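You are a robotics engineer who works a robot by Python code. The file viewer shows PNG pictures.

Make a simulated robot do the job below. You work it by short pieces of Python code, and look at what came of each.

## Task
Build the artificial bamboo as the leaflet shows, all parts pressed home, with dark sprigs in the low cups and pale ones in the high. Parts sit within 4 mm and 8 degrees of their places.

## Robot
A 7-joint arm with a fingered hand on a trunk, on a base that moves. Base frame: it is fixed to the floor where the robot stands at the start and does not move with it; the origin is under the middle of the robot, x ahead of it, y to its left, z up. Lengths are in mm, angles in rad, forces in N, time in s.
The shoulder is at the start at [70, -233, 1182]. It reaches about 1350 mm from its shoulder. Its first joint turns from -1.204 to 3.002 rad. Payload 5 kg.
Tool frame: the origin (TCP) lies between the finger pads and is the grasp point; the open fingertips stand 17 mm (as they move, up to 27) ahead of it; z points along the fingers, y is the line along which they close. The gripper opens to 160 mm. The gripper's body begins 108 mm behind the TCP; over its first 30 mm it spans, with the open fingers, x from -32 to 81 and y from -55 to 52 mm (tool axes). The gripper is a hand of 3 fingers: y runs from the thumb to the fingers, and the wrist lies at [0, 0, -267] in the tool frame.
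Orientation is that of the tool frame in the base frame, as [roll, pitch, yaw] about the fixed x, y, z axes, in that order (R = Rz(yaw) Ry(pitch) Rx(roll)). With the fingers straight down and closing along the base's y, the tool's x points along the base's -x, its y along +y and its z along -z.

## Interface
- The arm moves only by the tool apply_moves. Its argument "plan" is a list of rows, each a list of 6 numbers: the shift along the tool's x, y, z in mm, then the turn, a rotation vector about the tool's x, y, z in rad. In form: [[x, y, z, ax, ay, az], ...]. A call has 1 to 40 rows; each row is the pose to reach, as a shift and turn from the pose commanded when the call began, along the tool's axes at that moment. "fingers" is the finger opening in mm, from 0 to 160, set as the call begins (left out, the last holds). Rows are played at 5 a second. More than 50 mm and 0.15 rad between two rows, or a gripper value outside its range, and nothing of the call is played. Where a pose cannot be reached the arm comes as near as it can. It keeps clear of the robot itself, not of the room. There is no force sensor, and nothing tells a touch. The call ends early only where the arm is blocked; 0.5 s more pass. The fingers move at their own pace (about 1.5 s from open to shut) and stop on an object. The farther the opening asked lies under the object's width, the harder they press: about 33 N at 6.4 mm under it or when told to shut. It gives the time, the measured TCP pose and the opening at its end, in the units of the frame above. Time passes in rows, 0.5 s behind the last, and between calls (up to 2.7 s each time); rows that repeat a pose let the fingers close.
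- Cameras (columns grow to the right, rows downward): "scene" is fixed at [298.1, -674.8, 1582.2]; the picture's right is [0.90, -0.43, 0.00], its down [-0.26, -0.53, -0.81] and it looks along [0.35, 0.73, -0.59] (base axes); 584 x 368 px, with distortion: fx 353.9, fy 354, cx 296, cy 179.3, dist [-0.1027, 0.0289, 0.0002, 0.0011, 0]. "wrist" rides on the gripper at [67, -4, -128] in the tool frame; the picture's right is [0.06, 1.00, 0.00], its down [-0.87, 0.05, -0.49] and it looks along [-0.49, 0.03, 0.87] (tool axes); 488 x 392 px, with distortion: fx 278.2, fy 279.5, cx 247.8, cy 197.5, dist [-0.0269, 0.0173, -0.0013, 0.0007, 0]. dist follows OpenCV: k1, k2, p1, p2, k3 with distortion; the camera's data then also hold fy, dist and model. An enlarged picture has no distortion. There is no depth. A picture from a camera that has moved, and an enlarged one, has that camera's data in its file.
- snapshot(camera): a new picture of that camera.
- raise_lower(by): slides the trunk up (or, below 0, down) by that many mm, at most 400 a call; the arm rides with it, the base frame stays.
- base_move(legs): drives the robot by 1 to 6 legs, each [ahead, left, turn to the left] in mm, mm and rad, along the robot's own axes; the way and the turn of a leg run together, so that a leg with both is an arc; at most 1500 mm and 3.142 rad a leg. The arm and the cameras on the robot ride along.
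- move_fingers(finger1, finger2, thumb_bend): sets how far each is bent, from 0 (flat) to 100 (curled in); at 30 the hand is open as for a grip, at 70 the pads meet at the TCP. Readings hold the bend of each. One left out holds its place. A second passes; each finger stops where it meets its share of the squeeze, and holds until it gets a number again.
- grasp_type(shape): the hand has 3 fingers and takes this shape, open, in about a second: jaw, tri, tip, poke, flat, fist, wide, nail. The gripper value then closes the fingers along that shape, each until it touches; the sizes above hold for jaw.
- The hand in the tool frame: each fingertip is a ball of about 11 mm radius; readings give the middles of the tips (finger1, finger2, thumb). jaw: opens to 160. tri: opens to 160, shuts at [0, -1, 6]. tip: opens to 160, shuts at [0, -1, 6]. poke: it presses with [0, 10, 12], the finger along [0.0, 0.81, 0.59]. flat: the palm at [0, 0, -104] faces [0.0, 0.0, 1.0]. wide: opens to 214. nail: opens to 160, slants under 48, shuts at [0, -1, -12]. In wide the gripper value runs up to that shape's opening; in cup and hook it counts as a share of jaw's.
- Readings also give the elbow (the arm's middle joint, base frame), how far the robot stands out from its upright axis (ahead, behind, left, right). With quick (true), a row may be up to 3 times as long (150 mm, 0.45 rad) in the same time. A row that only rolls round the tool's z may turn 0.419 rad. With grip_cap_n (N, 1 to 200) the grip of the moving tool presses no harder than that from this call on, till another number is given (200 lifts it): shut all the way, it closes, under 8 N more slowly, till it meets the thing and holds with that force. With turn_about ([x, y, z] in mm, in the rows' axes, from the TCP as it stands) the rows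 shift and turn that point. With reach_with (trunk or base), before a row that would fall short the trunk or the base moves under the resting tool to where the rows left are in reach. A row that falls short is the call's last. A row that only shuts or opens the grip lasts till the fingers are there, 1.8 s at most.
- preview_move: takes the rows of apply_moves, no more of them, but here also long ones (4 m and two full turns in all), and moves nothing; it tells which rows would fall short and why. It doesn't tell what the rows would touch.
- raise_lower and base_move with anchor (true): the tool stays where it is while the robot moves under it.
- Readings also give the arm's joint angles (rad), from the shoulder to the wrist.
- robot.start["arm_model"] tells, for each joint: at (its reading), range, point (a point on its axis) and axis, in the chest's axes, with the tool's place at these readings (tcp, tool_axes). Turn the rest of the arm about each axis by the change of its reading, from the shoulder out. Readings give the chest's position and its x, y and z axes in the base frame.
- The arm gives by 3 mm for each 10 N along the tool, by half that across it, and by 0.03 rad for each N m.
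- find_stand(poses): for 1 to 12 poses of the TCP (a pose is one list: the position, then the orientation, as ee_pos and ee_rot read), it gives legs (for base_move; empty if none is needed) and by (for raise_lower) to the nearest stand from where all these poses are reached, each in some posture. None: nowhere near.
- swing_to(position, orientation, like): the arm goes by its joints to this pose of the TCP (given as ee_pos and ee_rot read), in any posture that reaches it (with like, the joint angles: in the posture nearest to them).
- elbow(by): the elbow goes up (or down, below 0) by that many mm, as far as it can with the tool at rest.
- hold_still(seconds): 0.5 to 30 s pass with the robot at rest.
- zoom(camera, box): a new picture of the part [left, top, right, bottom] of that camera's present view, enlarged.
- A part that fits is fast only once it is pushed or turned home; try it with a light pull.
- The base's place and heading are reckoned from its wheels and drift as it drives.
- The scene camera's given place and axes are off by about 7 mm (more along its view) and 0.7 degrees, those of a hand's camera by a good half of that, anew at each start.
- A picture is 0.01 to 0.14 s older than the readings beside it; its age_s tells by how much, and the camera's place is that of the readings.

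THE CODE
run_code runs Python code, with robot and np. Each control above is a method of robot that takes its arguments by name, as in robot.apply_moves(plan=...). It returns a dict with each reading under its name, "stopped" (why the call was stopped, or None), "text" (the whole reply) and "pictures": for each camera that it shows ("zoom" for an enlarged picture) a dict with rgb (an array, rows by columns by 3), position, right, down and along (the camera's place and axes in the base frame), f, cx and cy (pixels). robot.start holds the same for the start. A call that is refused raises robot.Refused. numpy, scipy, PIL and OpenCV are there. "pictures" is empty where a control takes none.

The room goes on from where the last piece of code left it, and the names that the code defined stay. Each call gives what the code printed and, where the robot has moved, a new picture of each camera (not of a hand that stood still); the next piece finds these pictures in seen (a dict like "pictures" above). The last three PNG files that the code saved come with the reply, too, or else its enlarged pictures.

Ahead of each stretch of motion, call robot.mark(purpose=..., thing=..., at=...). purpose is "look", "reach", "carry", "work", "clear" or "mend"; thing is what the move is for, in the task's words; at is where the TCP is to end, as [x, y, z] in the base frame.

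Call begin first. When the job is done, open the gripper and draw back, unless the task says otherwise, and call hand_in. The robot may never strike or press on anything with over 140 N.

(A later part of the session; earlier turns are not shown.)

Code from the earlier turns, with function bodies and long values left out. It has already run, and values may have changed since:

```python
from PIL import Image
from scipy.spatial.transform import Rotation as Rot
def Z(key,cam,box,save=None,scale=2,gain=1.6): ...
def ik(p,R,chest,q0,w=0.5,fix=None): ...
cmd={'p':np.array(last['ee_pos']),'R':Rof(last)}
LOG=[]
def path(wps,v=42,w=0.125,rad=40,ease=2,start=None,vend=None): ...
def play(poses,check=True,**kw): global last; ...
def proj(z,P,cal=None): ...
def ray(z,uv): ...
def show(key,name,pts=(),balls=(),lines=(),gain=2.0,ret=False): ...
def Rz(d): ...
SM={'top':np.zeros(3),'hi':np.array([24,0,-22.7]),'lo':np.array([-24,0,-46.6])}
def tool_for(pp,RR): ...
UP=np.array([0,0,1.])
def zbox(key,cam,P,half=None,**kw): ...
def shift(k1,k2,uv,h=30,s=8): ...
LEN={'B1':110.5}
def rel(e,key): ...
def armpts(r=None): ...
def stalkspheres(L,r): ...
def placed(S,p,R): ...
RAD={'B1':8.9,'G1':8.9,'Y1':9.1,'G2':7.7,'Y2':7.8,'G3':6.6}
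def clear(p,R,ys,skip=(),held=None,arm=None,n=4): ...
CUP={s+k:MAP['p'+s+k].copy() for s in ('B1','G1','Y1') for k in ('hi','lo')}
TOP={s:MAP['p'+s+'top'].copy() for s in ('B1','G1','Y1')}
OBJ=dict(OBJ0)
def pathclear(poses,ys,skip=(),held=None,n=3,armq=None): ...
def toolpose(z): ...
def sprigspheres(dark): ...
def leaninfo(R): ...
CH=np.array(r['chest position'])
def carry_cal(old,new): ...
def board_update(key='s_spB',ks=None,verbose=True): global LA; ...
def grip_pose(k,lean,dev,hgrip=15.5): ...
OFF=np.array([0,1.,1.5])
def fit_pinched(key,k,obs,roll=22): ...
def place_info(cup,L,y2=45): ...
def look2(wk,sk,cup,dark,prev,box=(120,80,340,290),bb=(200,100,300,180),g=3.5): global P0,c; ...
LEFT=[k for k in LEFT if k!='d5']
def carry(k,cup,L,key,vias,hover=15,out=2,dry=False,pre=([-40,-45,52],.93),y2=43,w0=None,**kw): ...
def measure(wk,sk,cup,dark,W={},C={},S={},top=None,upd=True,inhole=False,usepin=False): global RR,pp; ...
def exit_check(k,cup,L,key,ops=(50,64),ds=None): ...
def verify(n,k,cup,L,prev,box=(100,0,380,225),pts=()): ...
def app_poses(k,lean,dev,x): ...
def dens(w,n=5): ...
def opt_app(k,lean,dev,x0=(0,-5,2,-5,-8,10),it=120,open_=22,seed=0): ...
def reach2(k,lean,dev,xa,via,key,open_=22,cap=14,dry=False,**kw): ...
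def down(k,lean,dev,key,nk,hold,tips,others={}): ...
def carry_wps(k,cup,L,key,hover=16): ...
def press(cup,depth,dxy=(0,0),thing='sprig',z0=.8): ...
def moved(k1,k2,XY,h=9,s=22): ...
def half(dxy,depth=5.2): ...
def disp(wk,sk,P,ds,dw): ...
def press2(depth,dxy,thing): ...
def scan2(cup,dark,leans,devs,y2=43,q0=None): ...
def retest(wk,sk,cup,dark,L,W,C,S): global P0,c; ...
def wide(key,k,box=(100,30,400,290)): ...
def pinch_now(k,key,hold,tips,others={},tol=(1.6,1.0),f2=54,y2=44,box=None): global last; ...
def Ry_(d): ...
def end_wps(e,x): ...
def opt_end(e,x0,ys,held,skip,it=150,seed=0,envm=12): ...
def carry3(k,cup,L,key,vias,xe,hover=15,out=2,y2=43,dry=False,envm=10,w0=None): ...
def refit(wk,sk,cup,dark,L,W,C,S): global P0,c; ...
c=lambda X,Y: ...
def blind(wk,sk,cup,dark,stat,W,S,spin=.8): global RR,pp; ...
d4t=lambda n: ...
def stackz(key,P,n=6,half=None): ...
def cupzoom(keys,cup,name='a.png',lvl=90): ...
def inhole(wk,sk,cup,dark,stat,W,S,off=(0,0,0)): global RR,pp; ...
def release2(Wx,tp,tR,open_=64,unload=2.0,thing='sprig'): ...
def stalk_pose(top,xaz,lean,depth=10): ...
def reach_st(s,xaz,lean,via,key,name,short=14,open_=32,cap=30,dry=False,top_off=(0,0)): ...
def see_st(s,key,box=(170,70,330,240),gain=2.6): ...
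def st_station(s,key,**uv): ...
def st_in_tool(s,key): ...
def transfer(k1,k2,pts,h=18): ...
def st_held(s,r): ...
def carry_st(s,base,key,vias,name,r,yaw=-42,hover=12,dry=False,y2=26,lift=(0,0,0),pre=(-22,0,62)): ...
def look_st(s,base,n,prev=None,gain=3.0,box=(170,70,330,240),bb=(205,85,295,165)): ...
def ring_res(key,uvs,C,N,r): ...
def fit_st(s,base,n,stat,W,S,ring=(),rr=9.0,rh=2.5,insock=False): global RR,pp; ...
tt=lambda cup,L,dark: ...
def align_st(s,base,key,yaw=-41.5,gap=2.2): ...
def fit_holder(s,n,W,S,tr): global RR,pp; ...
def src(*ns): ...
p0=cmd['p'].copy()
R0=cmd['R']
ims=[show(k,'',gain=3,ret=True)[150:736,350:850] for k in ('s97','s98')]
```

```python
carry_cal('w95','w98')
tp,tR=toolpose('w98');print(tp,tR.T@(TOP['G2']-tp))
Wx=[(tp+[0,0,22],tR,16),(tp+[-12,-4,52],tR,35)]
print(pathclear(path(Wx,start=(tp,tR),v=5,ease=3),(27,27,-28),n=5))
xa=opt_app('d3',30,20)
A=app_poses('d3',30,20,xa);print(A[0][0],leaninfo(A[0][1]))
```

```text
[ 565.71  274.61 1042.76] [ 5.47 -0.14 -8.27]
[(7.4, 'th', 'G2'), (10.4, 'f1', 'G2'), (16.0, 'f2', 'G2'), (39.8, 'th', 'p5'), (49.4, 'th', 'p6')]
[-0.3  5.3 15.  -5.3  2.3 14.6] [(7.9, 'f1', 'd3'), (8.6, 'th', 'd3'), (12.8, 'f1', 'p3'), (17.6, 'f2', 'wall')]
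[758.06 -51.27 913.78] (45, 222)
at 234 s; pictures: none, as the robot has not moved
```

```python
release2(Wx,tp,tR,open_=32,unload=-1.5,thing='green middle stalk')
zbox('s99','scene',TOP['G1']+UP*45);Z('w99','wrist',[150,20,330,200])
print([shift('s95','s99',uv,10,8) for uv in [(760,491),(760,640),(450,560)]],[shift('s97','s99',uv,10,8) for uv in [(604,520),(578,237),(510,385)]])
show('s99','a.png',gain=3,pts=[TOP['G2'],CUP['G2hi'],CUP['G2lo'],TOP['Y2'],CUP['Y2hi'],CUP['Y2lo'],TOP['B1']])
show('w99','b.png',gain=2.7,pts=[TOP['G2'],CUP['G2hi'],CUP['G2lo'],TOP['B1']])
print({n:proj('s99',P).round().tolist() for n,P in dict(G2=TOP['G2'],G2hi=CUP['G2hi'],G2lo=CUP['G2lo'],Y2=TOP['Y2'],Y2lo=CUP['Y2lo'],Y2hi=CUP['Y2hi'],B1=TOP['B1']).items()})
print({n:proj('w99',P).round().tolist() for n,P in dict(G2=TOP['G2'],G2hi=CUP['G2hi'],G2lo=CUP['G2lo'],B1=TOP['B1']).items()})
```

```text
t 234.4 n 1 ee [565.3, 274.2, 1045.2] err [-1.8  0.8  1.5] [ 0.17 -0.3  -0.2 ] gap 19.1 tips [[14.5, 12.5, 3.7], [-14.6, 26.7, 5.8], [-0.2, -18.7, 7.0]] q [ 2.63  0.25 -2.13  1.68 -1.18  1.02  0.03] stop None
t 236.0 n 6 ee [554.0, 271.6, 1098.2] err [-1.1  2.2  2.5] [ 0.17 -0.3  -0.2 ] gap 31.8 tips [[15.2, 26.2, 5.9], [-14.5, 26.4, 6.4], [0.2, -28.2, 4.2]] q [ 2.71  0.22 -2.17  1.62 -1.22  1.12 -0.05] stop None
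[(array([ 0.15, -0.06]), 0.98), (array([ 0.25, -0.1 ]), 0.99), (array([ 0.04, -0.27]), 1.0)] [(array([-0.56,  0.32]), 0.94), (array([-1.88,  0.69]), 0.94), (array([-0.14,  1.52]), 0.88)]
{'G2': [577.0, 241.0], 'G2hi': [670.0, 331.0], 'G2lo': [509.0, 384.0], 'Y2': [761.0, 493.0], 'Y2lo': [682.0, 638.0], 'Y2hi': [860.0, 587.0], 'B1': [448.0, 291.0]}
{'G2': [446.0, 605.0], 'G2hi': [319.0, 478.0], 'G2lo': [557.0, 561.0], 'B1': [572.0, 893.0]}
at 236 s; pictures: scene, wrist, a.png, b.png
```

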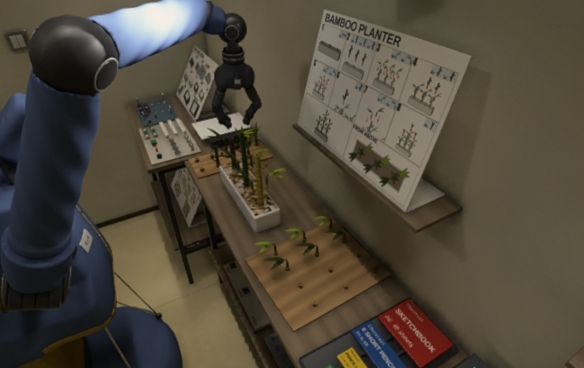

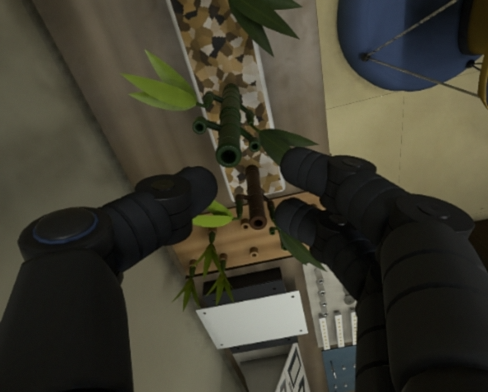

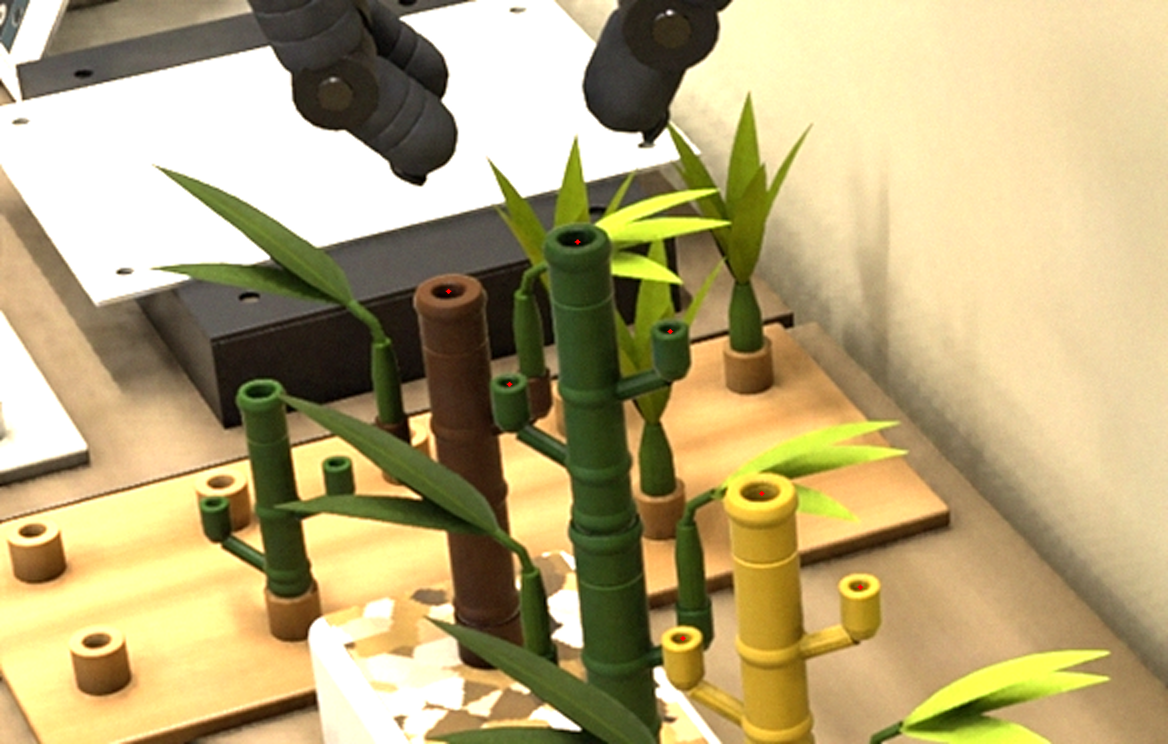

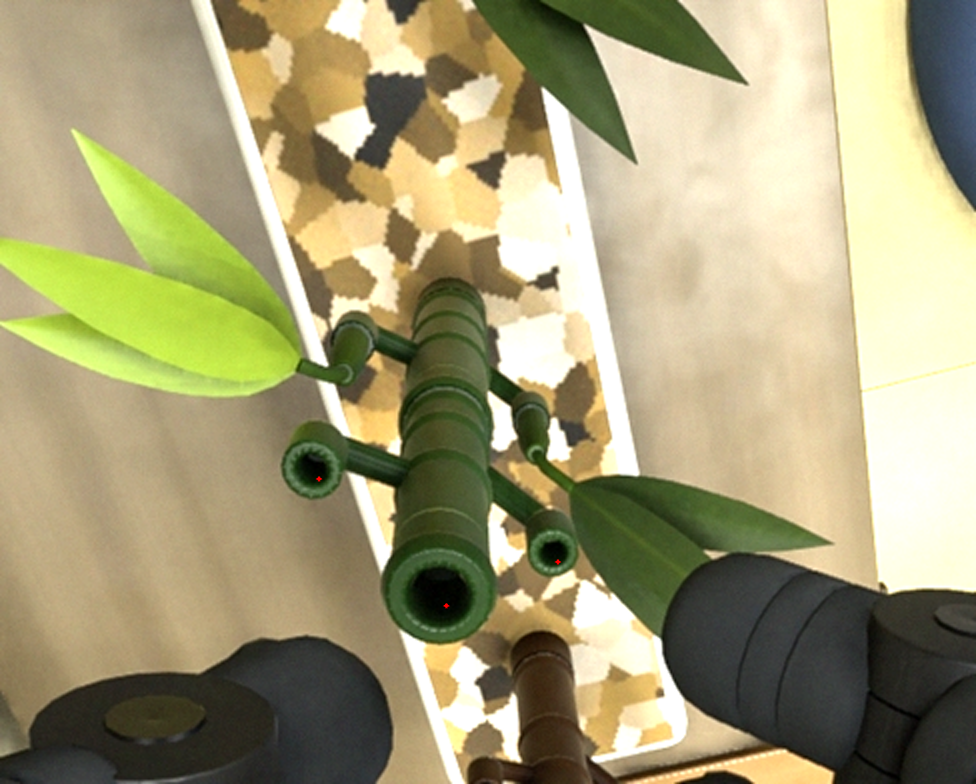

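```python
for D,n_,uv in ((TOP,'G2',(577,238.5)),(CUP,'G2hi',(670,329.5)),(CUP,'G2lo',(509,382.5))):
    o,d=ray('s99',uv);new=o+d*((D[n_]-o)@d);print(n_,new-D[n_]);D[n_]=D[n_]+UP*.7
board_update('s_spC',ks=None)
xa=np.array([-.3,4,8,-8,2,6.])
print(pathclear(dens(app_poses('d3',30,20,xa)[:3]),(22,22,-23),n=4))
via=[((535,150,1090),.25),((560,20,1025),.6),((670,-42,945),.9)]
reach2('d3',30,20,xa,via,'w100',dry=True)
```

```text
G2 [0.14 0.33 0.67]
G2hi [0.13 0.16 0.33]
G2lo [0.06 0.15 0.28]
board [-2.11  3.6   0.05] 5 0.4
[(-8.7, 'palm', 'shelf'), (5.6, 'palm', 'leaflet'), (7.4, 'f1', 'd3'), (9.0, 'th', 'd3')]
19 [(1.7, 'arm', 'shelf'), (1.8, 'palm', 'shelf'), (7.6, 'f1', 'd3'), (9.1, 'th', 'd3'), (10.7, 'f1', 'p3'), (16.8, 'palm', 'leaflet')]
DRY every row is in reach
at 236 s; pictures: scene, wrist, 849_zoom.png
```

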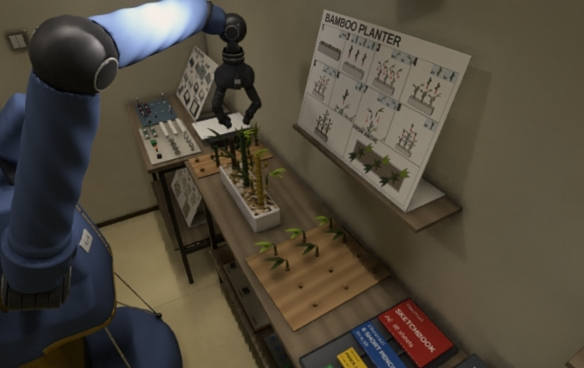

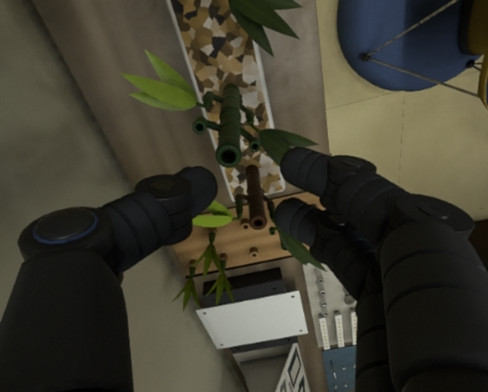

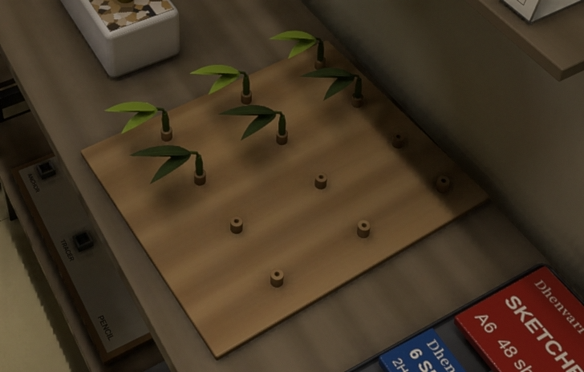

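```python
for xa in ([-.3,5.3,12,-30,2.3,14],[-4,5.3,10,-38,0,12],[-4,5.3,8,-45,0,10]):
    xa=np.array(xa)
    via=[((535,150,1090),.25),((550,20,1020),.65),((640,-42,935),.95)]
    reach2('d3',30,20,xa,via,'w100',dry=True)
```

```text
20 [(1.7, 'arm', 'shelf'), (7.8, 'f1', 'd3'), (8.6, 'th', 'd3'), (10.5, 'f1', 'p3'), (15.4, 'palm', 'shelf'), (17.0, 'arm', 'leaflet')]
DRY every row is in reach
19 [(2.1, 'arm', 'shelf'), (7.4, 'f1', 'd3'), (8.1, 'th', 'd3'), (10.2, 'f1', 'p3'), (15.3, 'palm', 'shelf'), (17.4, 'arm', 'leaflet')]
DRY every row is in reach
19 [(2.1, 'arm', 'shelf'), (7.3, 'f1', 'd3'), (8.3, 'th', 'd3'), (10.2, 'f1', 'p3'), (13.6, 'palm', 'shelf'), (17.4, 'arm', 'leaflet')]
DRY every row is in reach
at 236 s; pictures: scene, wrist
```

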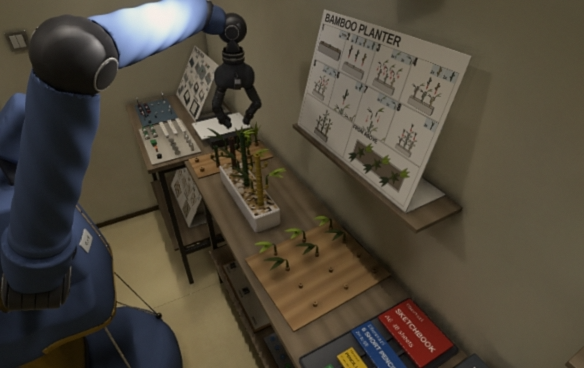

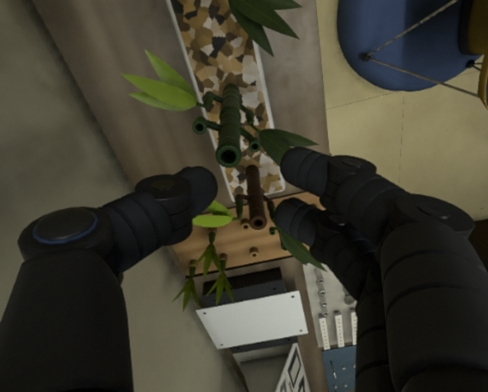

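```python
for t_ in (60.1,136.2,137.1):
    for c_,r_ in LOG:
        if r_['t']==t_:
            pts,_=armpts(r_);print(t_,clear(c_['p']+OFF,c_['R'],(22,22,-23),arm=pts,skip=list(OBJ),n=3))
for k in ('d3','p3'):
  for lean in (30,33,36,40):
    for dev in (15,22,30):
        p,R=grip_pose(k,lean,dev);out=[]
        for dz in (0,14,30):
            q,e,pts=ik(p+UP*dz,R,CH,np.array([2.3,1.,-2.2,1.7,-1,.4,.6]),w=1)
            out.append([x for x in clear(p+UP*dz,R,(22,44,-23),arm=pts,n=30) if x[2] in('shelf','leaflet')][0][0])
        print(k,lean,dev,leaninfo(R),out,clear(p,R,(22,44,-23),n=3))
scan2('G2lo',True,(33,36,40),(15,22,30))
```

```text
60.1 [(7.9, 'f2', 'wall'), (12.7, 'th', 'table'), (16.9, 'f1', 'table')]
136.2 [(9.9, 'arm', 'shelf'), (17.2, 'f2', 'wall'), (21.3, 'palm', 'shelf')]
137.1 [(13.3, 'th', 'table'), (18.2, 'f1', 'table'), (19.7, 'f2', 'wall')]
d3 30 15 (30, 228) [0.8, -5.8, -15.6] [(7.9, 'f1', 'd3'), (8.0, 'f1', 'p3'), (9.4, 'th', 'd3')]
d3 30 22 (30, 221) [10.5, 1.8, -5.8] [(7.5, 'f1', 'p3'), (9.1, 'f1', 'd3'), (9.5, 'th', 'd3')]
d3 30 30 (30, 213) [18.2, 10.1, 4.0] [(7.9, 'f1', 'p3'), (9.1, 'f1', 'd3'), (9.5, 'th', 'd3')]
d3 33 15 (33, 228) [13.6, 6.4, -3.3] [(6.3, 'f1', 'd3'), (8.6, 'f1', 'p3'), (9.2, 'th', 'd3')]
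d3 33 22 (33, 221) [23.7, 14.9, 6.9] [(7.8, 'f1', 'p3'), (9.0, 'f1', 'd3'), (9.2, 'th', 'd3')]
d3 33 30 (33, 213) [31.8, 23.7, 17.1] [(7.7, 'f1', 'p3'), (9.1, 'f1', 'd3'), (9.3, 'th', 'd3')]
d3 36 15 (36, 228) [26.6, 19.0, 9.1] [(4.8, 'f1', 'd3'), (9.0, 'th', 'd3'), (9.2, 'f1', 'p3')]
d3 36 22 (36, 221) [37.2, 28.1, 19.7] [(8.1, 'f1', 'p3'), (8.6, 'f1', 'd3'), (9.0, 'th', 'd3')]
d3 36 30 (36, 213) [45.5, 37.5, 30.0] [(7.6, 'f1', 'p3'), (9.0, 'f1', 'd3'), (9.1, 'th', 'd3')]
d3 40 15 (40, 227) [44.4, 36.2, 25.9] [(2.9, 'f1', 'd3'), (8.7, 'th', 'd3'), (9.7, 'th', 'table')]
d3 40 22 (40, 220) [55.2, 46.0, 37.1] [(6.7, 'f1', 'd3'), (8.7, 'f1', 'p3'), (8.7, 'th', 'd3')]
d3 40 30 (40, 212) [64.1, 55.9, 47.5] [(7.6, 'f1', 'p3'), (8.8, 'th', 'd3'), (8.9, 'f1', 'd3')]
p3 30 15 (30, 228) [3.6, -3.4, -12.4] [(-15.5, 'th', 'd3'), (7.9, 'f1', 'p3'), (9.4, 'th', 'p3')]
p3 30 22 (30, 221) [13.1, 4.4, -2.6] [(-20.0, 'th', 'd3'), (9.1, 'f1', 'p3'), (9.5, 'th', 'p3')]
p3 30 30 (30, 213) [20.5, 12.7, 7.1] [(-22.7, 'th', 'd3'), (9.1, 'f1', 'p3'), (9.5, 'th', 'p3')]
p3 33 15 (33, 228) [16.0, 8.7, -0.5] [(-17.2, 'th', 'd3'), (6.4, 'f1', 'p3'), (9.2, 'th', 'p3')]
p3 33 22 (33, 221) [25.9, 17.3, 9.8] [(-21.4, 'th', 'd3'), (9.0, 'f1', 'p3'), (9.2, 'th', 'p3')]
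p3 33 30 (33, 213) [33.9, 26.2, 19.6] [(-23.8, 'th', 'd3'), (9.1, 'f1', 'p3'), (9.3, 'th', 'p3')]
p3 36 15 (36, 228) [28.6, 21.2, 11.7] [(-17.3, 'th', 'd3'), (4.9, 'f1', 'p3'), (9.0, 'th', 'p3')]
p3 36 22 (36, 221) [38.9, 30.3, 22.3] [(-20.7, 'th', 'd3'), (8.5, 'f1', 'p3'), (9.0, 'th', 'p3')]
p3 36 30 (36, 213) [47.4, 39.7, 32.5] [(-22.8, 'th', 'd3'), (9.0, 'f1', 'p3'), (9.1, 'th', 'p3')]
p3 40 15 (40, 227) [45.9, 38.1, 28.2] [(-14.9, 'th', 'd3'), (2.8, 'f1', 'p3'), (8.7, 'th', 'p3')]
p3 40 22 (40, 220) [56.5, 47.9, 39.3] [(-17.5, 'th', 'd3'), (6.7, 'f1', 'p3'), (7.8, 'palm', 'd3')]
p3 40 30 (40, 212) [65.7, 57.7, 50.1] [(-20.0, 'th', 'd3'), (8.7, 'palm', 'd3'), (8.8, 'th', 'p3')]
33 15 (33, 164) [ 0.25 -1.29  2.65] 0.0 [(3.1, 'th', 'G2'), (8.6, 'f1', 'G2')] [] ['w:6leaf', 'w:6leaf', 's:0th', 's:2th']
33 22 (33, 157) [ 0.2  -1.33  2.73] 0.0 [(4.7, 'th', 'G2'), (8.6, 'f1', 'G2')] [] ['w:6f1', 'w:7f1', 's:1th', 's:2th']
33 30 (33, 149) [ 0.15 -1.39  2.82] 0.0 [(6.3, 'th', 'G2'), (8.1, 'f2', 'G2')] [] ['w:6f1', 'w:7f1', 's:2th', 's:3th']
36 15 (36, 164) [ 0.23 -1.29  2.68] 0.0 [(3.1, 'th', 'G2'), (8.5, 'f1', 'G2')] [] ['w:6f1', 'w:8f1', 's:0th', 's:2th']
36 22 (36, 157) [ 0.19 -1.34  2.76] 0.0 [(4.6, 'th', 'G2'), (8.5, 'f1', 'G2')] [] ['w:6f1', 'w:8f1', 's:1th', 's:2th']
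36 30 (36, 149) [ 0.13 -1.39  2.85] 0.0 [(6.3, 'th', 'G2'), (7.4, 'f2', 'G2')] [] ['w:6f1', 'w:8f1', 's:2th', 's:3th']
40 15 (40, 164) [ 0.22 -1.3   2.72] 0.0 [(3.0, 'th', 'G2'), (8.4, 'f1', 'G2')] [] ['w:7f1', 'w:8f1', 's:0th', 's:2th']
40 22 (40, 157) [ 0.16 -1.35  2.8 ] 0.0 [(4.5, 'th', 'G2'), (8.4, 'f1', 'G2')] [] ['w:7f1', 'w:8f1', 's:1th', 's:2th']
40 30 (40, 149) [ 0.11 -1.4   2.88] 0.0 [(6.2, 'th', 'G2'), (6.6, 'f2', 'G2')] [] ['w:7f1', 'w:8f1', 's:1th', 's:3th']
at 236 s; pictures: none, as the robot has not moved
```

```python
OBJ_s=dict(OBJ)
OBJ['xd3']=placed(sprigspheres(True)[3:],CUP['G2lo'],Rz(138));OBJ['xd2']=placed(sprigspheres(True)[3:],CUP['Y2lo'],Rz(138))
print('G2hi');scan2('G2hi',False,(30,34),(15,22,30))
print('Y2hi');scan2('Y2hi',False,(-10,0,5,10),(5,18,30))
for k,gone in (('p2',('d3','d2','p3')),('p1',('d3','d1','p3'))):
  for lean in (-5,0,5,10):
    for dev in (18,30):
        p,R=grip_pose(k,lean,dev);out=[]
        for dz in (0,14,30,60):
            q,e,pts=ik(p+UP*dz,R,CH,np.array([2.3,1.,-2.2,1.7,-1,.4,.6]),w=1)
            o=[x for x in clear(p+UP*dz,R,(22,44,-23),arm=pts,n=60) if x[2] in('shelf','leaflet')];out.append(o[0][0] if o else None)
        print(k,lean,dev,leaninfo(R),out,clear(p,R,(22,44,-23),n=3,skip=gone))
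OBJ.clear();OBJ.update(OBJ_s)
```

```text
G2hi
30 15 (30, 344) [ 0.08 -0.7  -0.74] 2.6 [(3.1, 'th', 'G2'), (8.5, 'f1', 'G2')] [(38.6, 'palm', 'wall')] ['w:5leaf', 'w:5leaf', 's:6f1', 's:8f1']
30 22 (30, 337) [ 0.12 -0.87 -0.74] 0.0 [(4.6, 'th', 'G2'), (8.5, 'f1', 'G2')] [(41.9, 'cam', 'shelf')] ['w:5f1', 'w:6f1', 's:6f1', 's:7f1']
30 30 (30, 329) [ 0.2  -1.03 -0.68] 0.0 [(6.3, 'th', 'G2'), (8.5, 'f1', 'G2')] [(31.2, 'cam', 'shelf')] ['w:5f1', 'w:6leaf', 's:6f1', 's:7f1']
34 15 (34, 344) [ 0.13 -0.38 -0.42] 1.8 [(3.0, 'th', 'G2'), (8.4, 'f1', 'G2')] [(23.5, 'palm', 'wall')] ['w:6f1', 'w:7f1', 's:6f1', 's:8f1']
34 22 (34, 337) [ 0.13 -0.81 -0.69] 0.0 [(4.5, 'th', 'G2'), (8.4, 'f1', 'G2')] [(29.8, 'palm', 'wall')] ['w:6f1', 'w:7f1', 's:6f1', 's:7f1']
34 30 (34, 329) [ 0.21 -0.98 -0.65] 0.0 [(6.2, 'th', 'G2'), (8.4, 'f1', 'G2')] [(26.3, 'cam', 'shelf')] ['w:6f1', 'w:7f1', 's:5f1', 's:7f1']
Y2hi
-10 5 (10, 165) [ 0.4  -1.2  -1.05] 0.0 [(1.5, 'th', 'Y2'), (8.6, 'f1', 'Y2')] [(53.2, 'cam', 'shelf')] ['w:-5f1', 'w:-5f1', 's:5f1', 's:7f1']
-10 18 (10, 152) [ 0.37 -1.25 -0.86] 0.0 [(4.3, 'th', 'Y2'), (8.5, 'f1', 'Y2')] [(57.7, 'th', 'shelf')] ['w:-5f1', 'w:-5f1', 's:6f1', 's:7f1']
-10 30 (10, 140) [ 0.35 -1.29 -0.68] 0.0 [(6.8, 'th', 'Y2'), (8.0, 'f1', 'Y2')] [(46.0, 'th', 'shelf')] ['w:-5f1', 'w:-5f1', 's:6f1', 's:7f1']
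0 5 (1, 82) [ 0.33 -1.21 -1.17] 0.0 [(1.3, 'th', 'Y2'), (8.5, 'f1', 'Y2')] [(31.1, 'cam', 'shelf')] ['w:-5leaf', 'w:-5leaf', 's:6f1', 's:8f1']
0 18 (1, 69) [ 0.34 -1.26 -0.96] 0.0 [(4.2, 'th', 'Y2'), (8.4, 'f1', 'Y2')] [(38.2, 'cam', 'shelf')] ['w:-4leaf', 'w:-5leaf', 's:6f1', 's:7f1']
0 30 (1, 57) [ 0.35 -1.3  -0.77] 0.0 [(6.7, 'th', 'Y2'), (8.4, 'f1', 'Y2')] [(36.1, 'th', 'shelf')] ['w:-3f1', 'w:-3f1', 's:6f1', 's:7f1']
5 5 (5, 5) [ 0.28 -1.19 -1.23] 0.0 [(1.3, 'th', 'Y2'), (8.4, 'f1', 'Y2')] [(19.6, 'cam', 'leaflet')] ['w:-4leaf', 'w:-4leaf', 's:6f1', 's:8f1']
5 18 (5, 352) [ 0.31 -1.25 -1.02] 0.0 [(4.1, 'th', 'Y2'), (8.4, 'f1', 'Y2')] [(27.0, 'cam', 'shelf')] ['w:-4leaf', 'w:-4leaf', 's:6f1', 's:7f1']
5 30 (5, 340) [ 0.34 -1.3  -0.82] 0.0 [(6.6, 'th', 'Y2'), (8.4, 'f1', 'Y2')] [(29.2, 'th', 'shelf')] ['w:-4leaf', 'w:-4leaf', 's:5f1', 's:7f1']
10 5 (10, 359) [ 0.2  -1.12 -1.27] 0.0 [(1.2, 'th', 'Y2'), (8.3, 'f1', 'Y2')] [(7.2, 'cam', 'leaflet')] ['w:-5leaf', 'w:-5leaf', 's:6f1', 's:8f1']
10 18 (10, 346) [ 0.27 -1.22 -1.07] 0.0 [(4.0, 'th', 'Y2'), (8.3, 'f1', 'Y2')] [(15.8, 'cam', 'shelf')] ['w:-5leaf', 'w:-5leaf', 's:5f1', 's:7f1']
10 30 (10, 334) [ 0.33 -1.29 -0.87] 0.0 [(6.6, 'th', 'Y2'), (8.3, 'f1', 'Y2')] [(21.6, 'palm', 'shelf')] ['w:-6leaf', 'w:-6leaf', 's:5f1', 's:7f1']
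p2 -5 18 (5, 30) [-34.3, -41.0, -36.3, -44.7] [(-6.3, 'palm', 'shelf'), (6.2, 'palm', 'leaflet'), (9.2, 'f1', 'p2')]
p2 -5 30 (5, 18) [-35.0, -42.8, -36.3, -44.7] [(-6.3, 'palm', 'shelf'), (5.8, 'palm', 'leaflet'), (9.2, 'f1', 'p2')]
p2 0 18 (1, 313) [-20.5, -21.5, -31.5, -30.9] [(-6.5, 'palm', 'shelf'), (9.3, 'f1', 'p2'), (9.6, 'palm', 'leaflet')]
p2 0 30 (1, 301) [-19.6, -20.5, -30.4, -29.8] [(-6.1, 'palm', 'shelf'), (9.2, 'f1', 'p2'), (10.1, 'palm', 'leaflet')]
p2 5 18 (5, 236) [-1.7, -7.3, -13.7, -14.1] [(2.5, 'palm', 'shelf'), (9.3, 'f1', 'p2'), (10.2, 'th', 'p2')]
p2 5 30 (5, 224) [1.9, -4.1, -9.9, -10.4] [(5.1, 'palm', 'shelf'), (9.3, 'f1', 'p2'), (10.2, 'th', 'p2')]
p2 10 18 (10, 229) [17.2, 9.6, 4.6, 2.7] [(9.3, 'f1', 'p2'), (10.1, 'th', 'p2'), (13.6, 'th', 'table')]
p2 10 30 (10, 217) [22.5, 15.5, 11.1, 8.8] [(9.3, 'f1', 'p2'), (10.1, 'th', 'p2'), (13.6, 'th', 'table')]
p1 -5 18 (5, 30) [56.3, 52.1, 49.7, 50.6] [(0.6, 'th', 'd2'), (9.2, 'f1', 'p1'), (10.3, 'th', 'p1')]
p1 -5 30 (5, 18) [54.8, 50.6, 48.2, 49.1] [(9.2, 'f1', 'p1'), (10.3, 'th', 'p1'), (11.5, 'f2', 'table')]
p1 0 18 (1, 313) [73.0, 69.6, 67.8, 68.8] [(4.1, 'th', 'd2'), (9.3, 'f1', 'p1'), (10.2, 'th', 'p1')]
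p1 0 30 (1, 301) [74.1, 70.8, 69.0, 70.0] [(9.2, 'f1', 'p1'), (10.3, 'th', 'p1'), (15.1, 'th', 'table')]
p1 5 18 (5, 236) [90.6, 87.7, 86.1, 86.1] [(8.3, 'th', 'd2'), (9.3, 'f1', 'p1'), (10.2, 'th', 'p1')]
p1 5 30 (5, 224) [94.4, 91.5, 89.9, 89.7] [(9.3, 'f1', 'p1'), (10.2, 'th', 'p1'), (14.3, 'th', 'table')]
p1 10 18 (10, 229) [108.8, 106.0, 104.3, 102.7] [(9.3, 'f1', 'p1'), (10.1, 'th', 'p1'), (12.9, 'th', 'd2')]
p1 10 30 (10, 217) [115.2, 112.5, 110.8, 108.3] [(9.3, 'f1', 'p1'), (10.1, 'th', 'p1'), (13.6, 'th', 'table')]
at 236 s; pictures: none, as the robot has not moved
```

```python
print(clear(*grip_pose('d1',30,20),(22,44,-23),n=4))
xa=np.array([-2,5,7,-36,0,9.])
via=[((535,150,1090),.25),((550,20,1020),.65),((640,-42,935),.95)]
reach2('d3',34,25,xa,via,'w100')
```

```text
[(7.5, 'f1', 'p1'), (9.1, 'f1', 'd1'), (9.4, 'th', 'd1'), (10.8, 'th', 'table')]
20 [(8.4, 'th', 'd3'), (8.6, 'f1', 'd3'), (11.1, 'f1', 'p3'), (16.8, 'f2', 'wall'), (18.3, 'f2', 'd3'), (22.4, 'th', 'table')]
t 240.2 n 20 ee [762.5, -52.7, 834.0] err [0.1 1.7 1.5] [ 0.04 -0.27  0.05] gap 22.4 tips [[14.9, 22.4, 6.2], [-15.3, 22.2, 6.9], [0.4, -23.2, 5.5]] q [ 2.27  0.98 -2.13  1.82 -0.91  0.25  0.99] stop None
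w100 {'h': [377.0, 288.0], 't': [444.0, 431.0], 'b': [473.0, 453.0], 'l': [803.0, 40.0], 'r': [267.0, 174.0], 'm': [721.0, 257.0], 'peg': [360.0, 252.0]}
{'p3': [807.0, 173.0]}
at 240 s; pictures: scene, wrist, a.png
```

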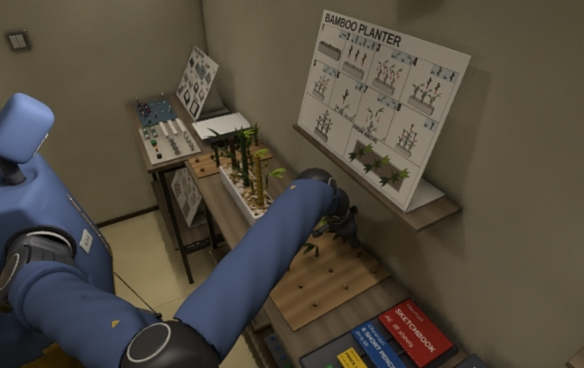

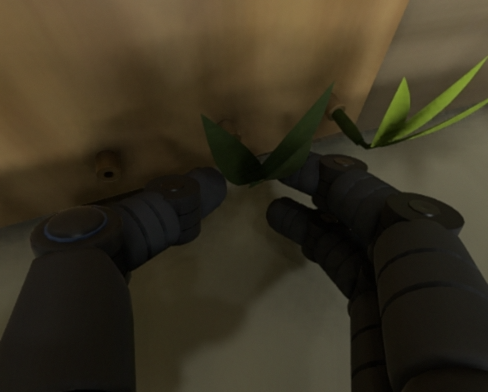

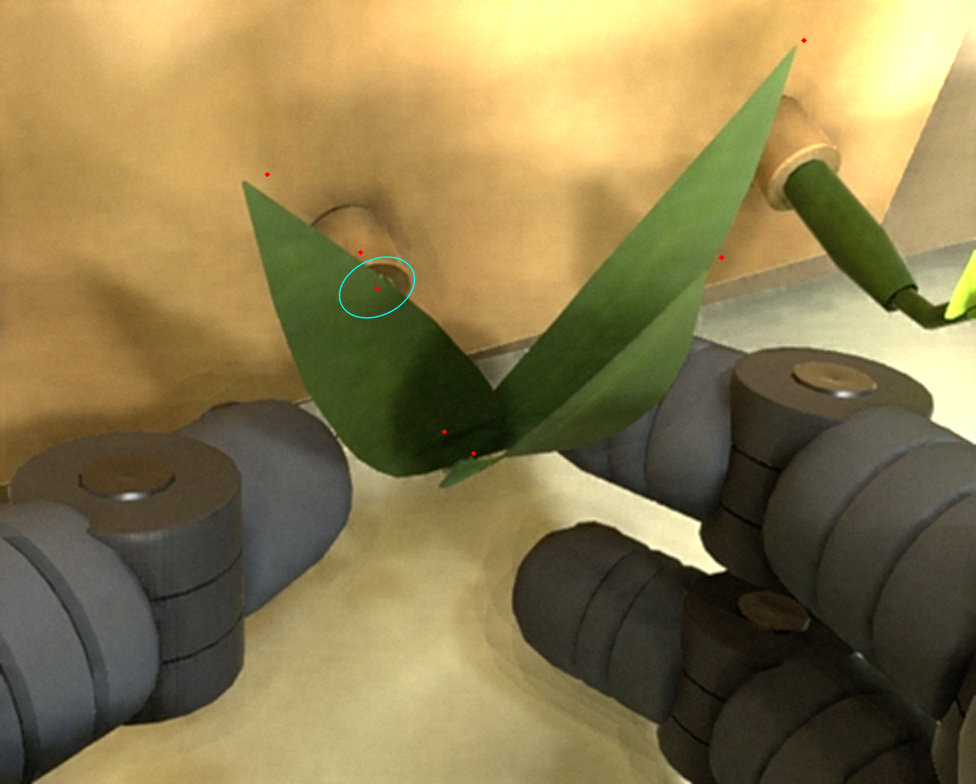

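```python
down('d3',34,25,'w100','w101',(372,291),{'l':(797,46),'r':(244,181)},{'p3':(804,178)})
```

```text
cam [ 0.42  1.49 -0.9 ] [-0.06  0.01 -0.01] [-1.0, 0.6, 0.1, -0.6, -0.3, -0.3, 1.4, 0.1]
[ -1.52  -1.28 -11.71]
t 241.3 n 3 ee [760.3, -55.0, 822.5] err [-0.6  0.7  1.7] [ 0.03 -0.35  0.15] gap 22.4 tips [[14.9, 22.4, 6.2], [-15.3, 22.2, 6.9], [0.4, -23.2, 5.5]] q [ 2.26  0.98 -2.13  1.83 -0.9   0.23  0.98] stop None
w101 {'h': [408.0, 369.0], 't': [480.0, 525.0], 'b': [514.0, 557.0], 'l': [890.0, 186.0], 'r': [328.0, 343.0], 'm': [832.0, 472.0], 'peg': [390.0, 330.0]}
{'p3': [847.0, 246.0]}
at 241 s; pictures: scene, wrist, a.png
```

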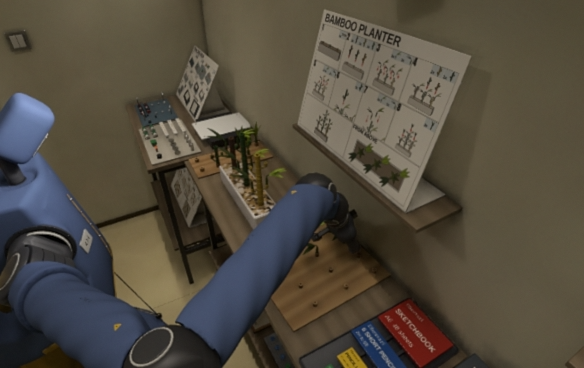

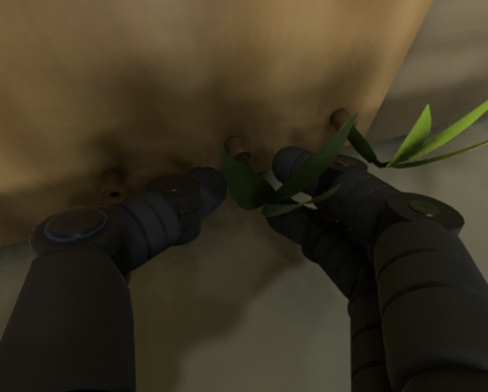

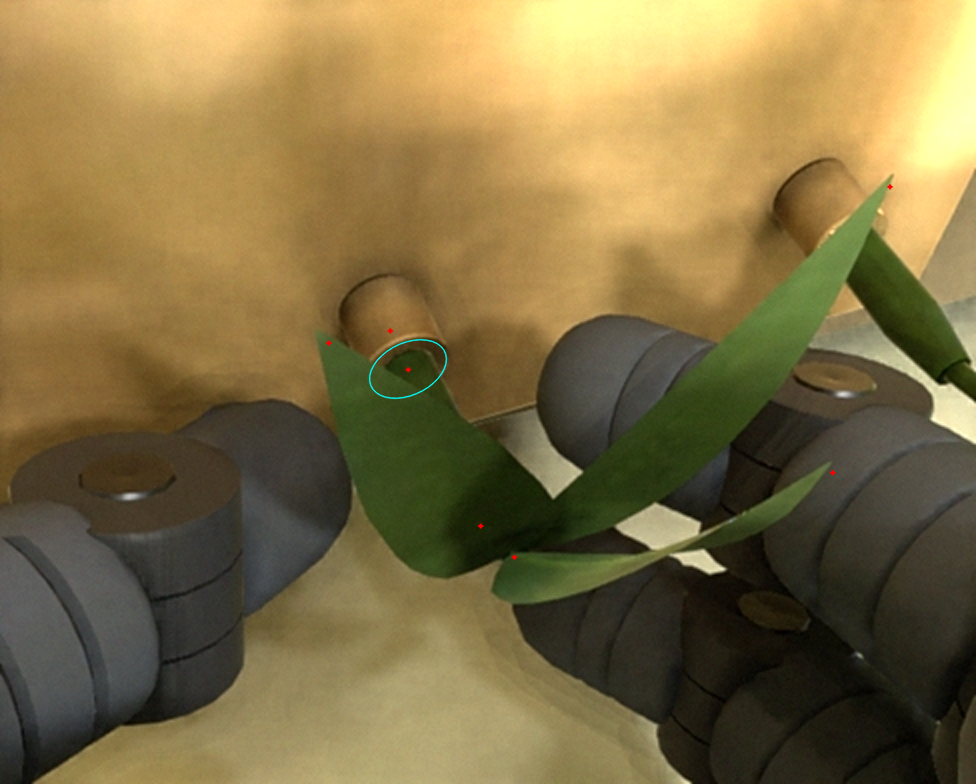

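```python
pinch_now('d3','w101',(408,366),{'l':(893,174),'r':(317,331),'m':(831,462)},{'p3':(847,242)})
```

```text
cam [1.07 0.55 0.05] [-0.04  0.04 -0.03] [-1.2, -0.4, 0.4, -0.2, -0.6, 0.3, 1.0, 0.4, 0.3, -0.0]
stem pt [6.99 0.36 3.56] grip height 14.9 along pinch -0.3 across -0.2
[(7.2, 'f1', 'p3'), (8.7, 'th', 'd3'), (9.3, 'f1', 'd3')]
[71.0, 54.0, 70.0] [[15.3, 8.6, 2.1], [-15.2, 41.3, 6.2], [1.0, -9.9, 5.4]] 243.8
w101p {'h': [463.0, 247.0], 't': [528.0, 390.0], 'b': [542.0, 424.0], 'l': [706.0, 95.0], 'r': [185.0, 341.0], 'm': [543.0, 452.0], 'peg': [447.0, 212.0]}
at 244 s; pictures: scene, wrist, a.png
```

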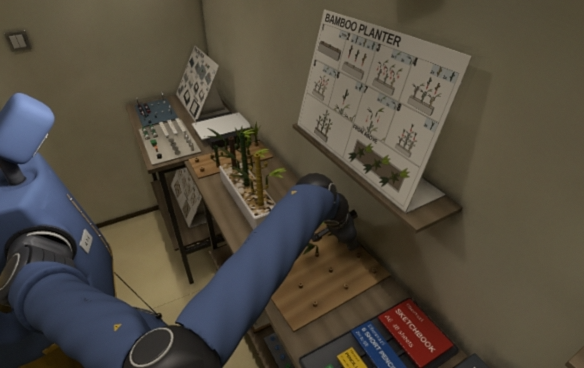

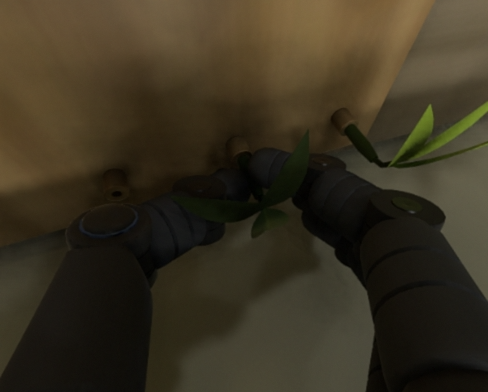

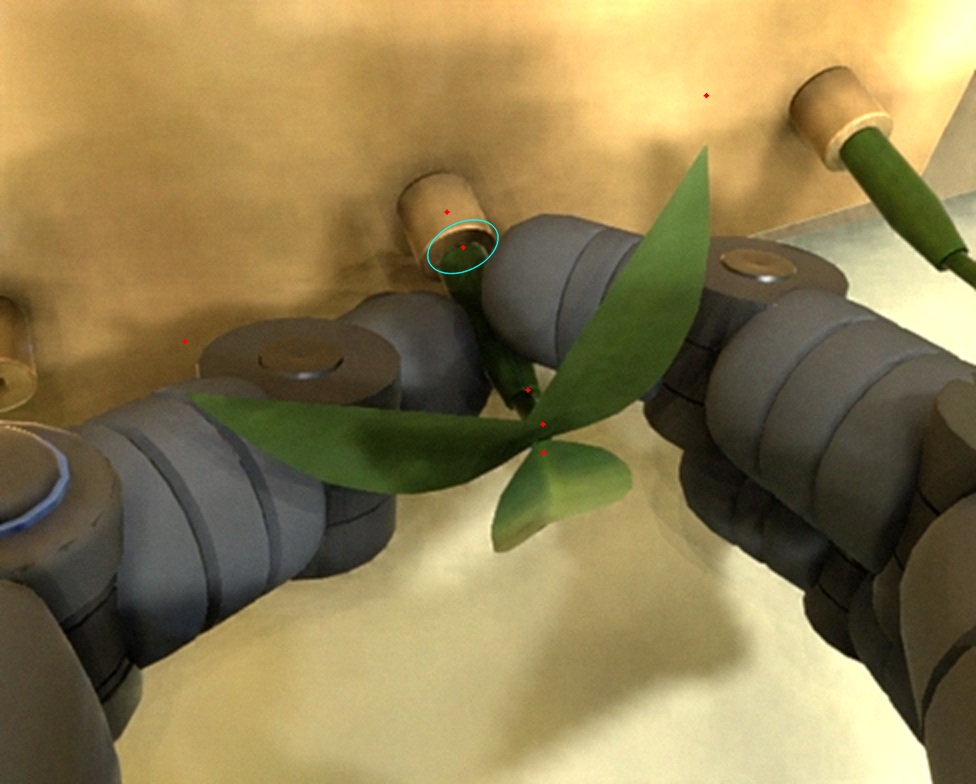

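```python
fit_pinched('w101p','d3',[('l',(706,146),3),('r',(188,395),3),('m',(551,512),10),('t',(520,396),4),('b',(538,433),5)],roll=16)
LEFT.remove('d3');place_info('G2lo',138,y2=43)
vias=[((560,-10,990),.15),((470,110,1050),.5),((465,215,1085),.8)]
carry('d3','G2lo',138,'w101p',vias,pre=([-30,-12,58],.97),dry=True)
```

```text
fit [758.47 -52.31 800.17] tilt [0.07 0.2 ] yaw -157.8 sd [0.44 0.43 0.43] [0.39 0.34 0.33] res [-0.2 -0.2  0.2 -0.6 -0.2  1.6  1.   0.   0.3  0.3  0.3 -1.3 -0.7]
grip pt [7.72 1.09 4.  ] stem [-0.43  0.37 -0.83] line.stem 3.4
G2lo (34, 153) [ 2.68  0.17 -1.97  1.99 -1.36  0.44  2.79] 0.0 [(6.6, 'th', 'G2'), (7.4, 'f1', 'G2'), (8.9, 'f2', 'G2'), (38.7, 'f1', 'd5'), (41.1, 'th', 'd5')]
23 [(4.5, 'held', 'G2'), (8.3, 'th', 'G2'), (11.0, 'f2', 'G2'), (13.7, 'f1', 'G2'), (20.6, 'held', 'table'), (21.0, 'f1', 'p3'), (23.5, 'f2', 'wall')]
DRY every row is in reach
at 244 s; pictures: scene, wrist
```

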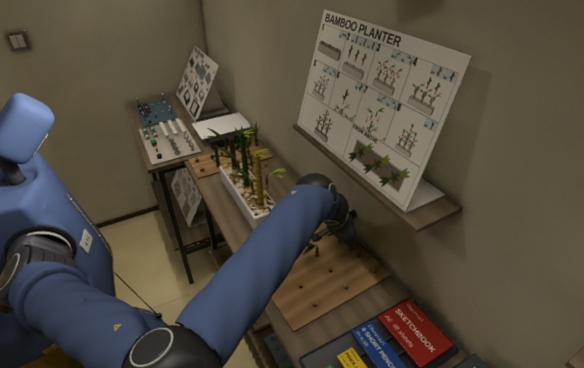

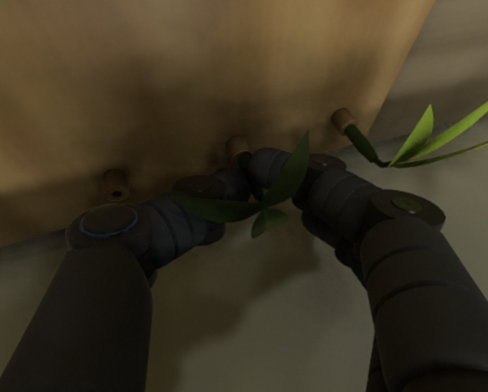

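```python
carry('d3','G2lo',138,'w101p',vias,pre=([-30,-12,58],.97))
look2('w102','s102','G2lo',True,'w101p');
```

```text
23 [(4.5, 'held', 'G2'), (8.3, 'th', 'G2'), (11.0, 'f2', 'G2'), (13.7, 'f1', 'G2'), (20.6, 'held', 'table'), (21.0, 'f1', 'p3'), (23.5, 'f2', 'wall')]
t 248.9 n 23 ee [541.2, 282.2, 1041.9] err [-0.6  2.1  1.4] [ 0.18 -0.25 -0.1 ] gap 9.4 tips [[15.3, 8.4, 3.3], [-15.2, 41.3, 6.2], [0.1, -8.8, 5.4]] q [ 2.76  0.15 -2.01  1.98 -1.29  0.5   2.79] stop None
pred peg-cup [-3.49  3.27  8.3 ] [-0.08 -0.56]
scene crop: cup [633. 795.] {'h': [544.0, 577.0], 't': [503.0, 217.0], 'b': [374.0, 62.0], 'peg': [555.0, 676.0]}
wrist {'h': [532.0, 287.0], 't': [599.0, 433.0], 'b': [615.0, 471.0], 'l': [780.0, 183.0], 'r': [264.0, 430.0], 'm': [624.0, 565.0], 'peg': [516.0, 251.0]} close: peg [363. 460.] cup [339. 411.]
at 249 s; pictures: scene, wrist, a.png, b.png, c.png
```

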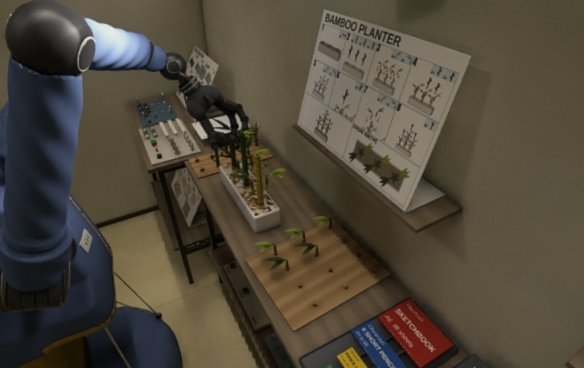

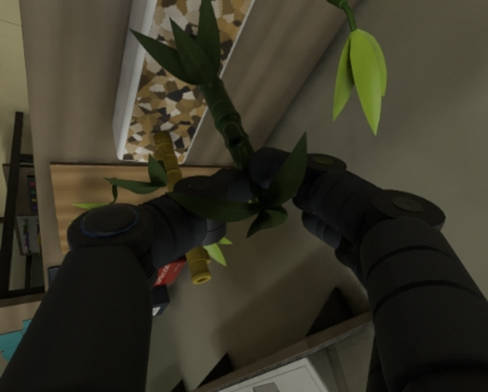

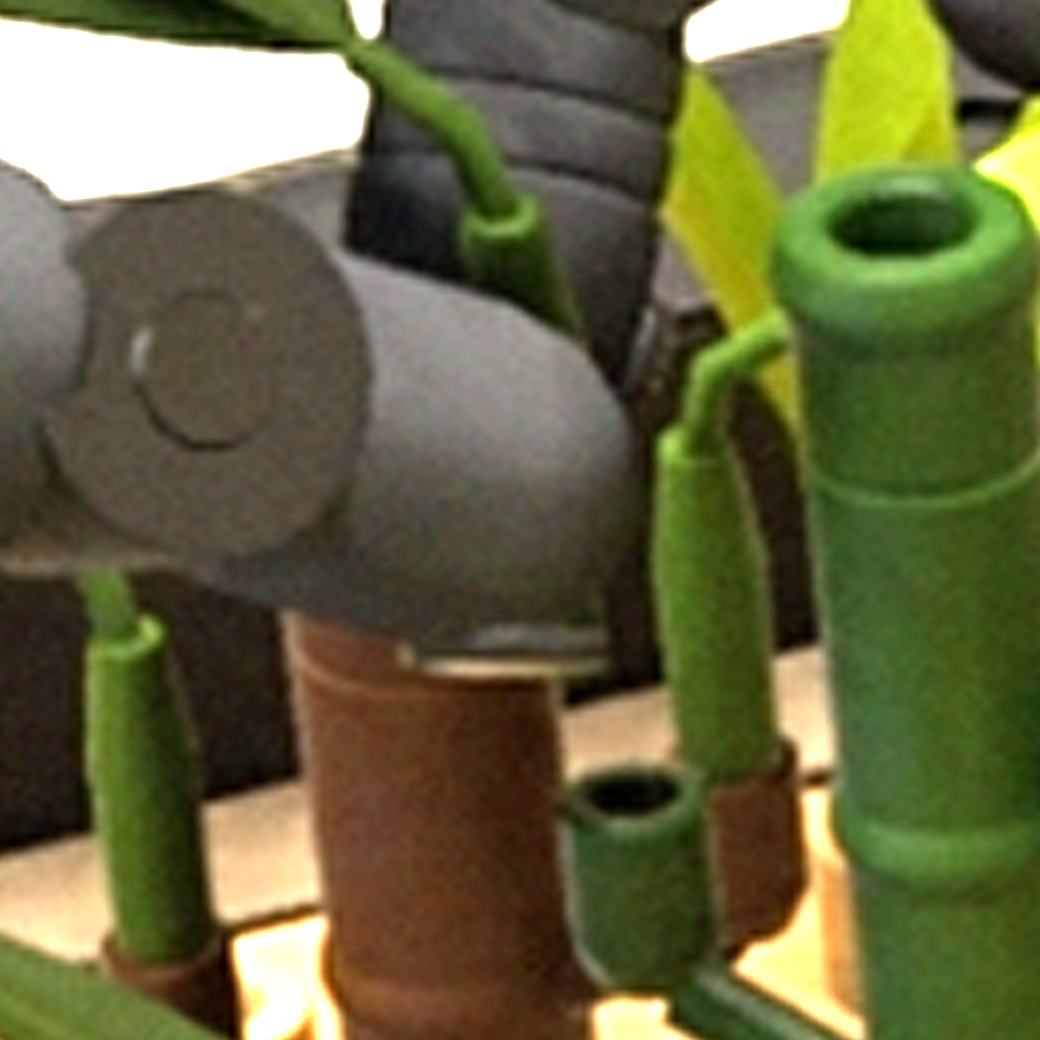

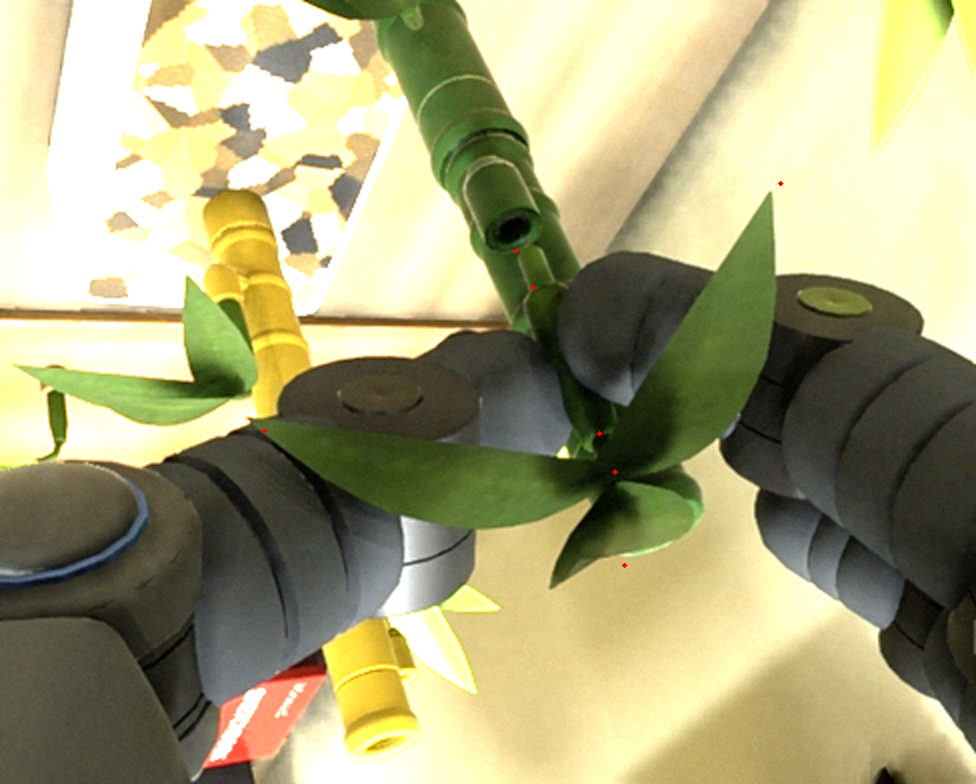

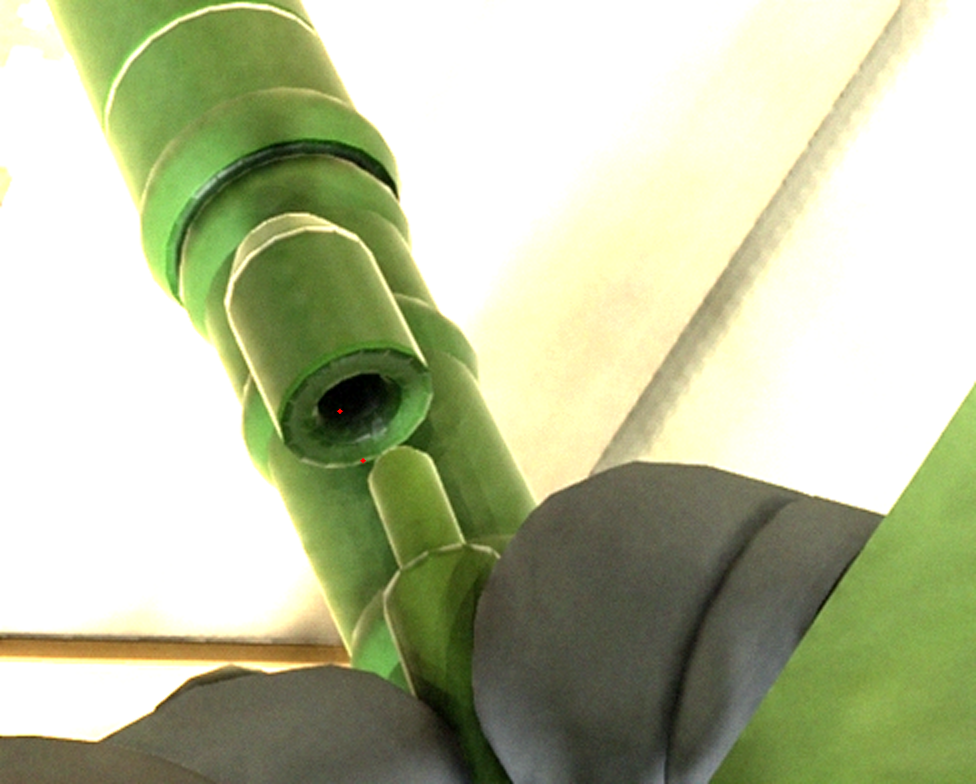

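```python
measure('w102','s102','G2lo',True,W={'l':(771,191),'r':(248,418),'b':(607,473)},C={'cup':(356,407),'peg':(400,470)},S={'cup':(633,795),'top':(903,215),'t':(500,218),'b':(355,48)})
e=tool_for(CUP['G2lo']+UP*9.2,Rz(138));pc,Rc=rel(e,'w102');print(pc-cmd['p'],np.degrees(Rot.from_matrix(Rc@cmd['R'].T).as_rotvec()),leaninfo(e[1]))
```

```text
cup tri [ 0.49  0.57 -0.09] [0.41 0.41]
top moved [0.1  0.35 0.67]
cam [ 0.   -0.07  0.06] [-0. -0. -0.] [-0.0, 0.0]
fit [ 544.17  287.77 1021.48] tilt [-3.03 -1.9 ] yaw 137.6 sd [0.16 0.16 0.16] [0.26 0.24 0.32] res [-0.4  0.3  0.  -0.7  1.9  1.5 -0.3 -0.2 -0.5 -0.4  0.8  1.9]
peg-cup [-2.32  3.12  9.03] base-cup [-2.73  2.87 16.62] grip h 14.2
[ 3.86 -2.2  -7.1 ] [-1.91  3.03  0.38] (32, 150)
at 249 s; pictures: none, as the robot has not moved
```

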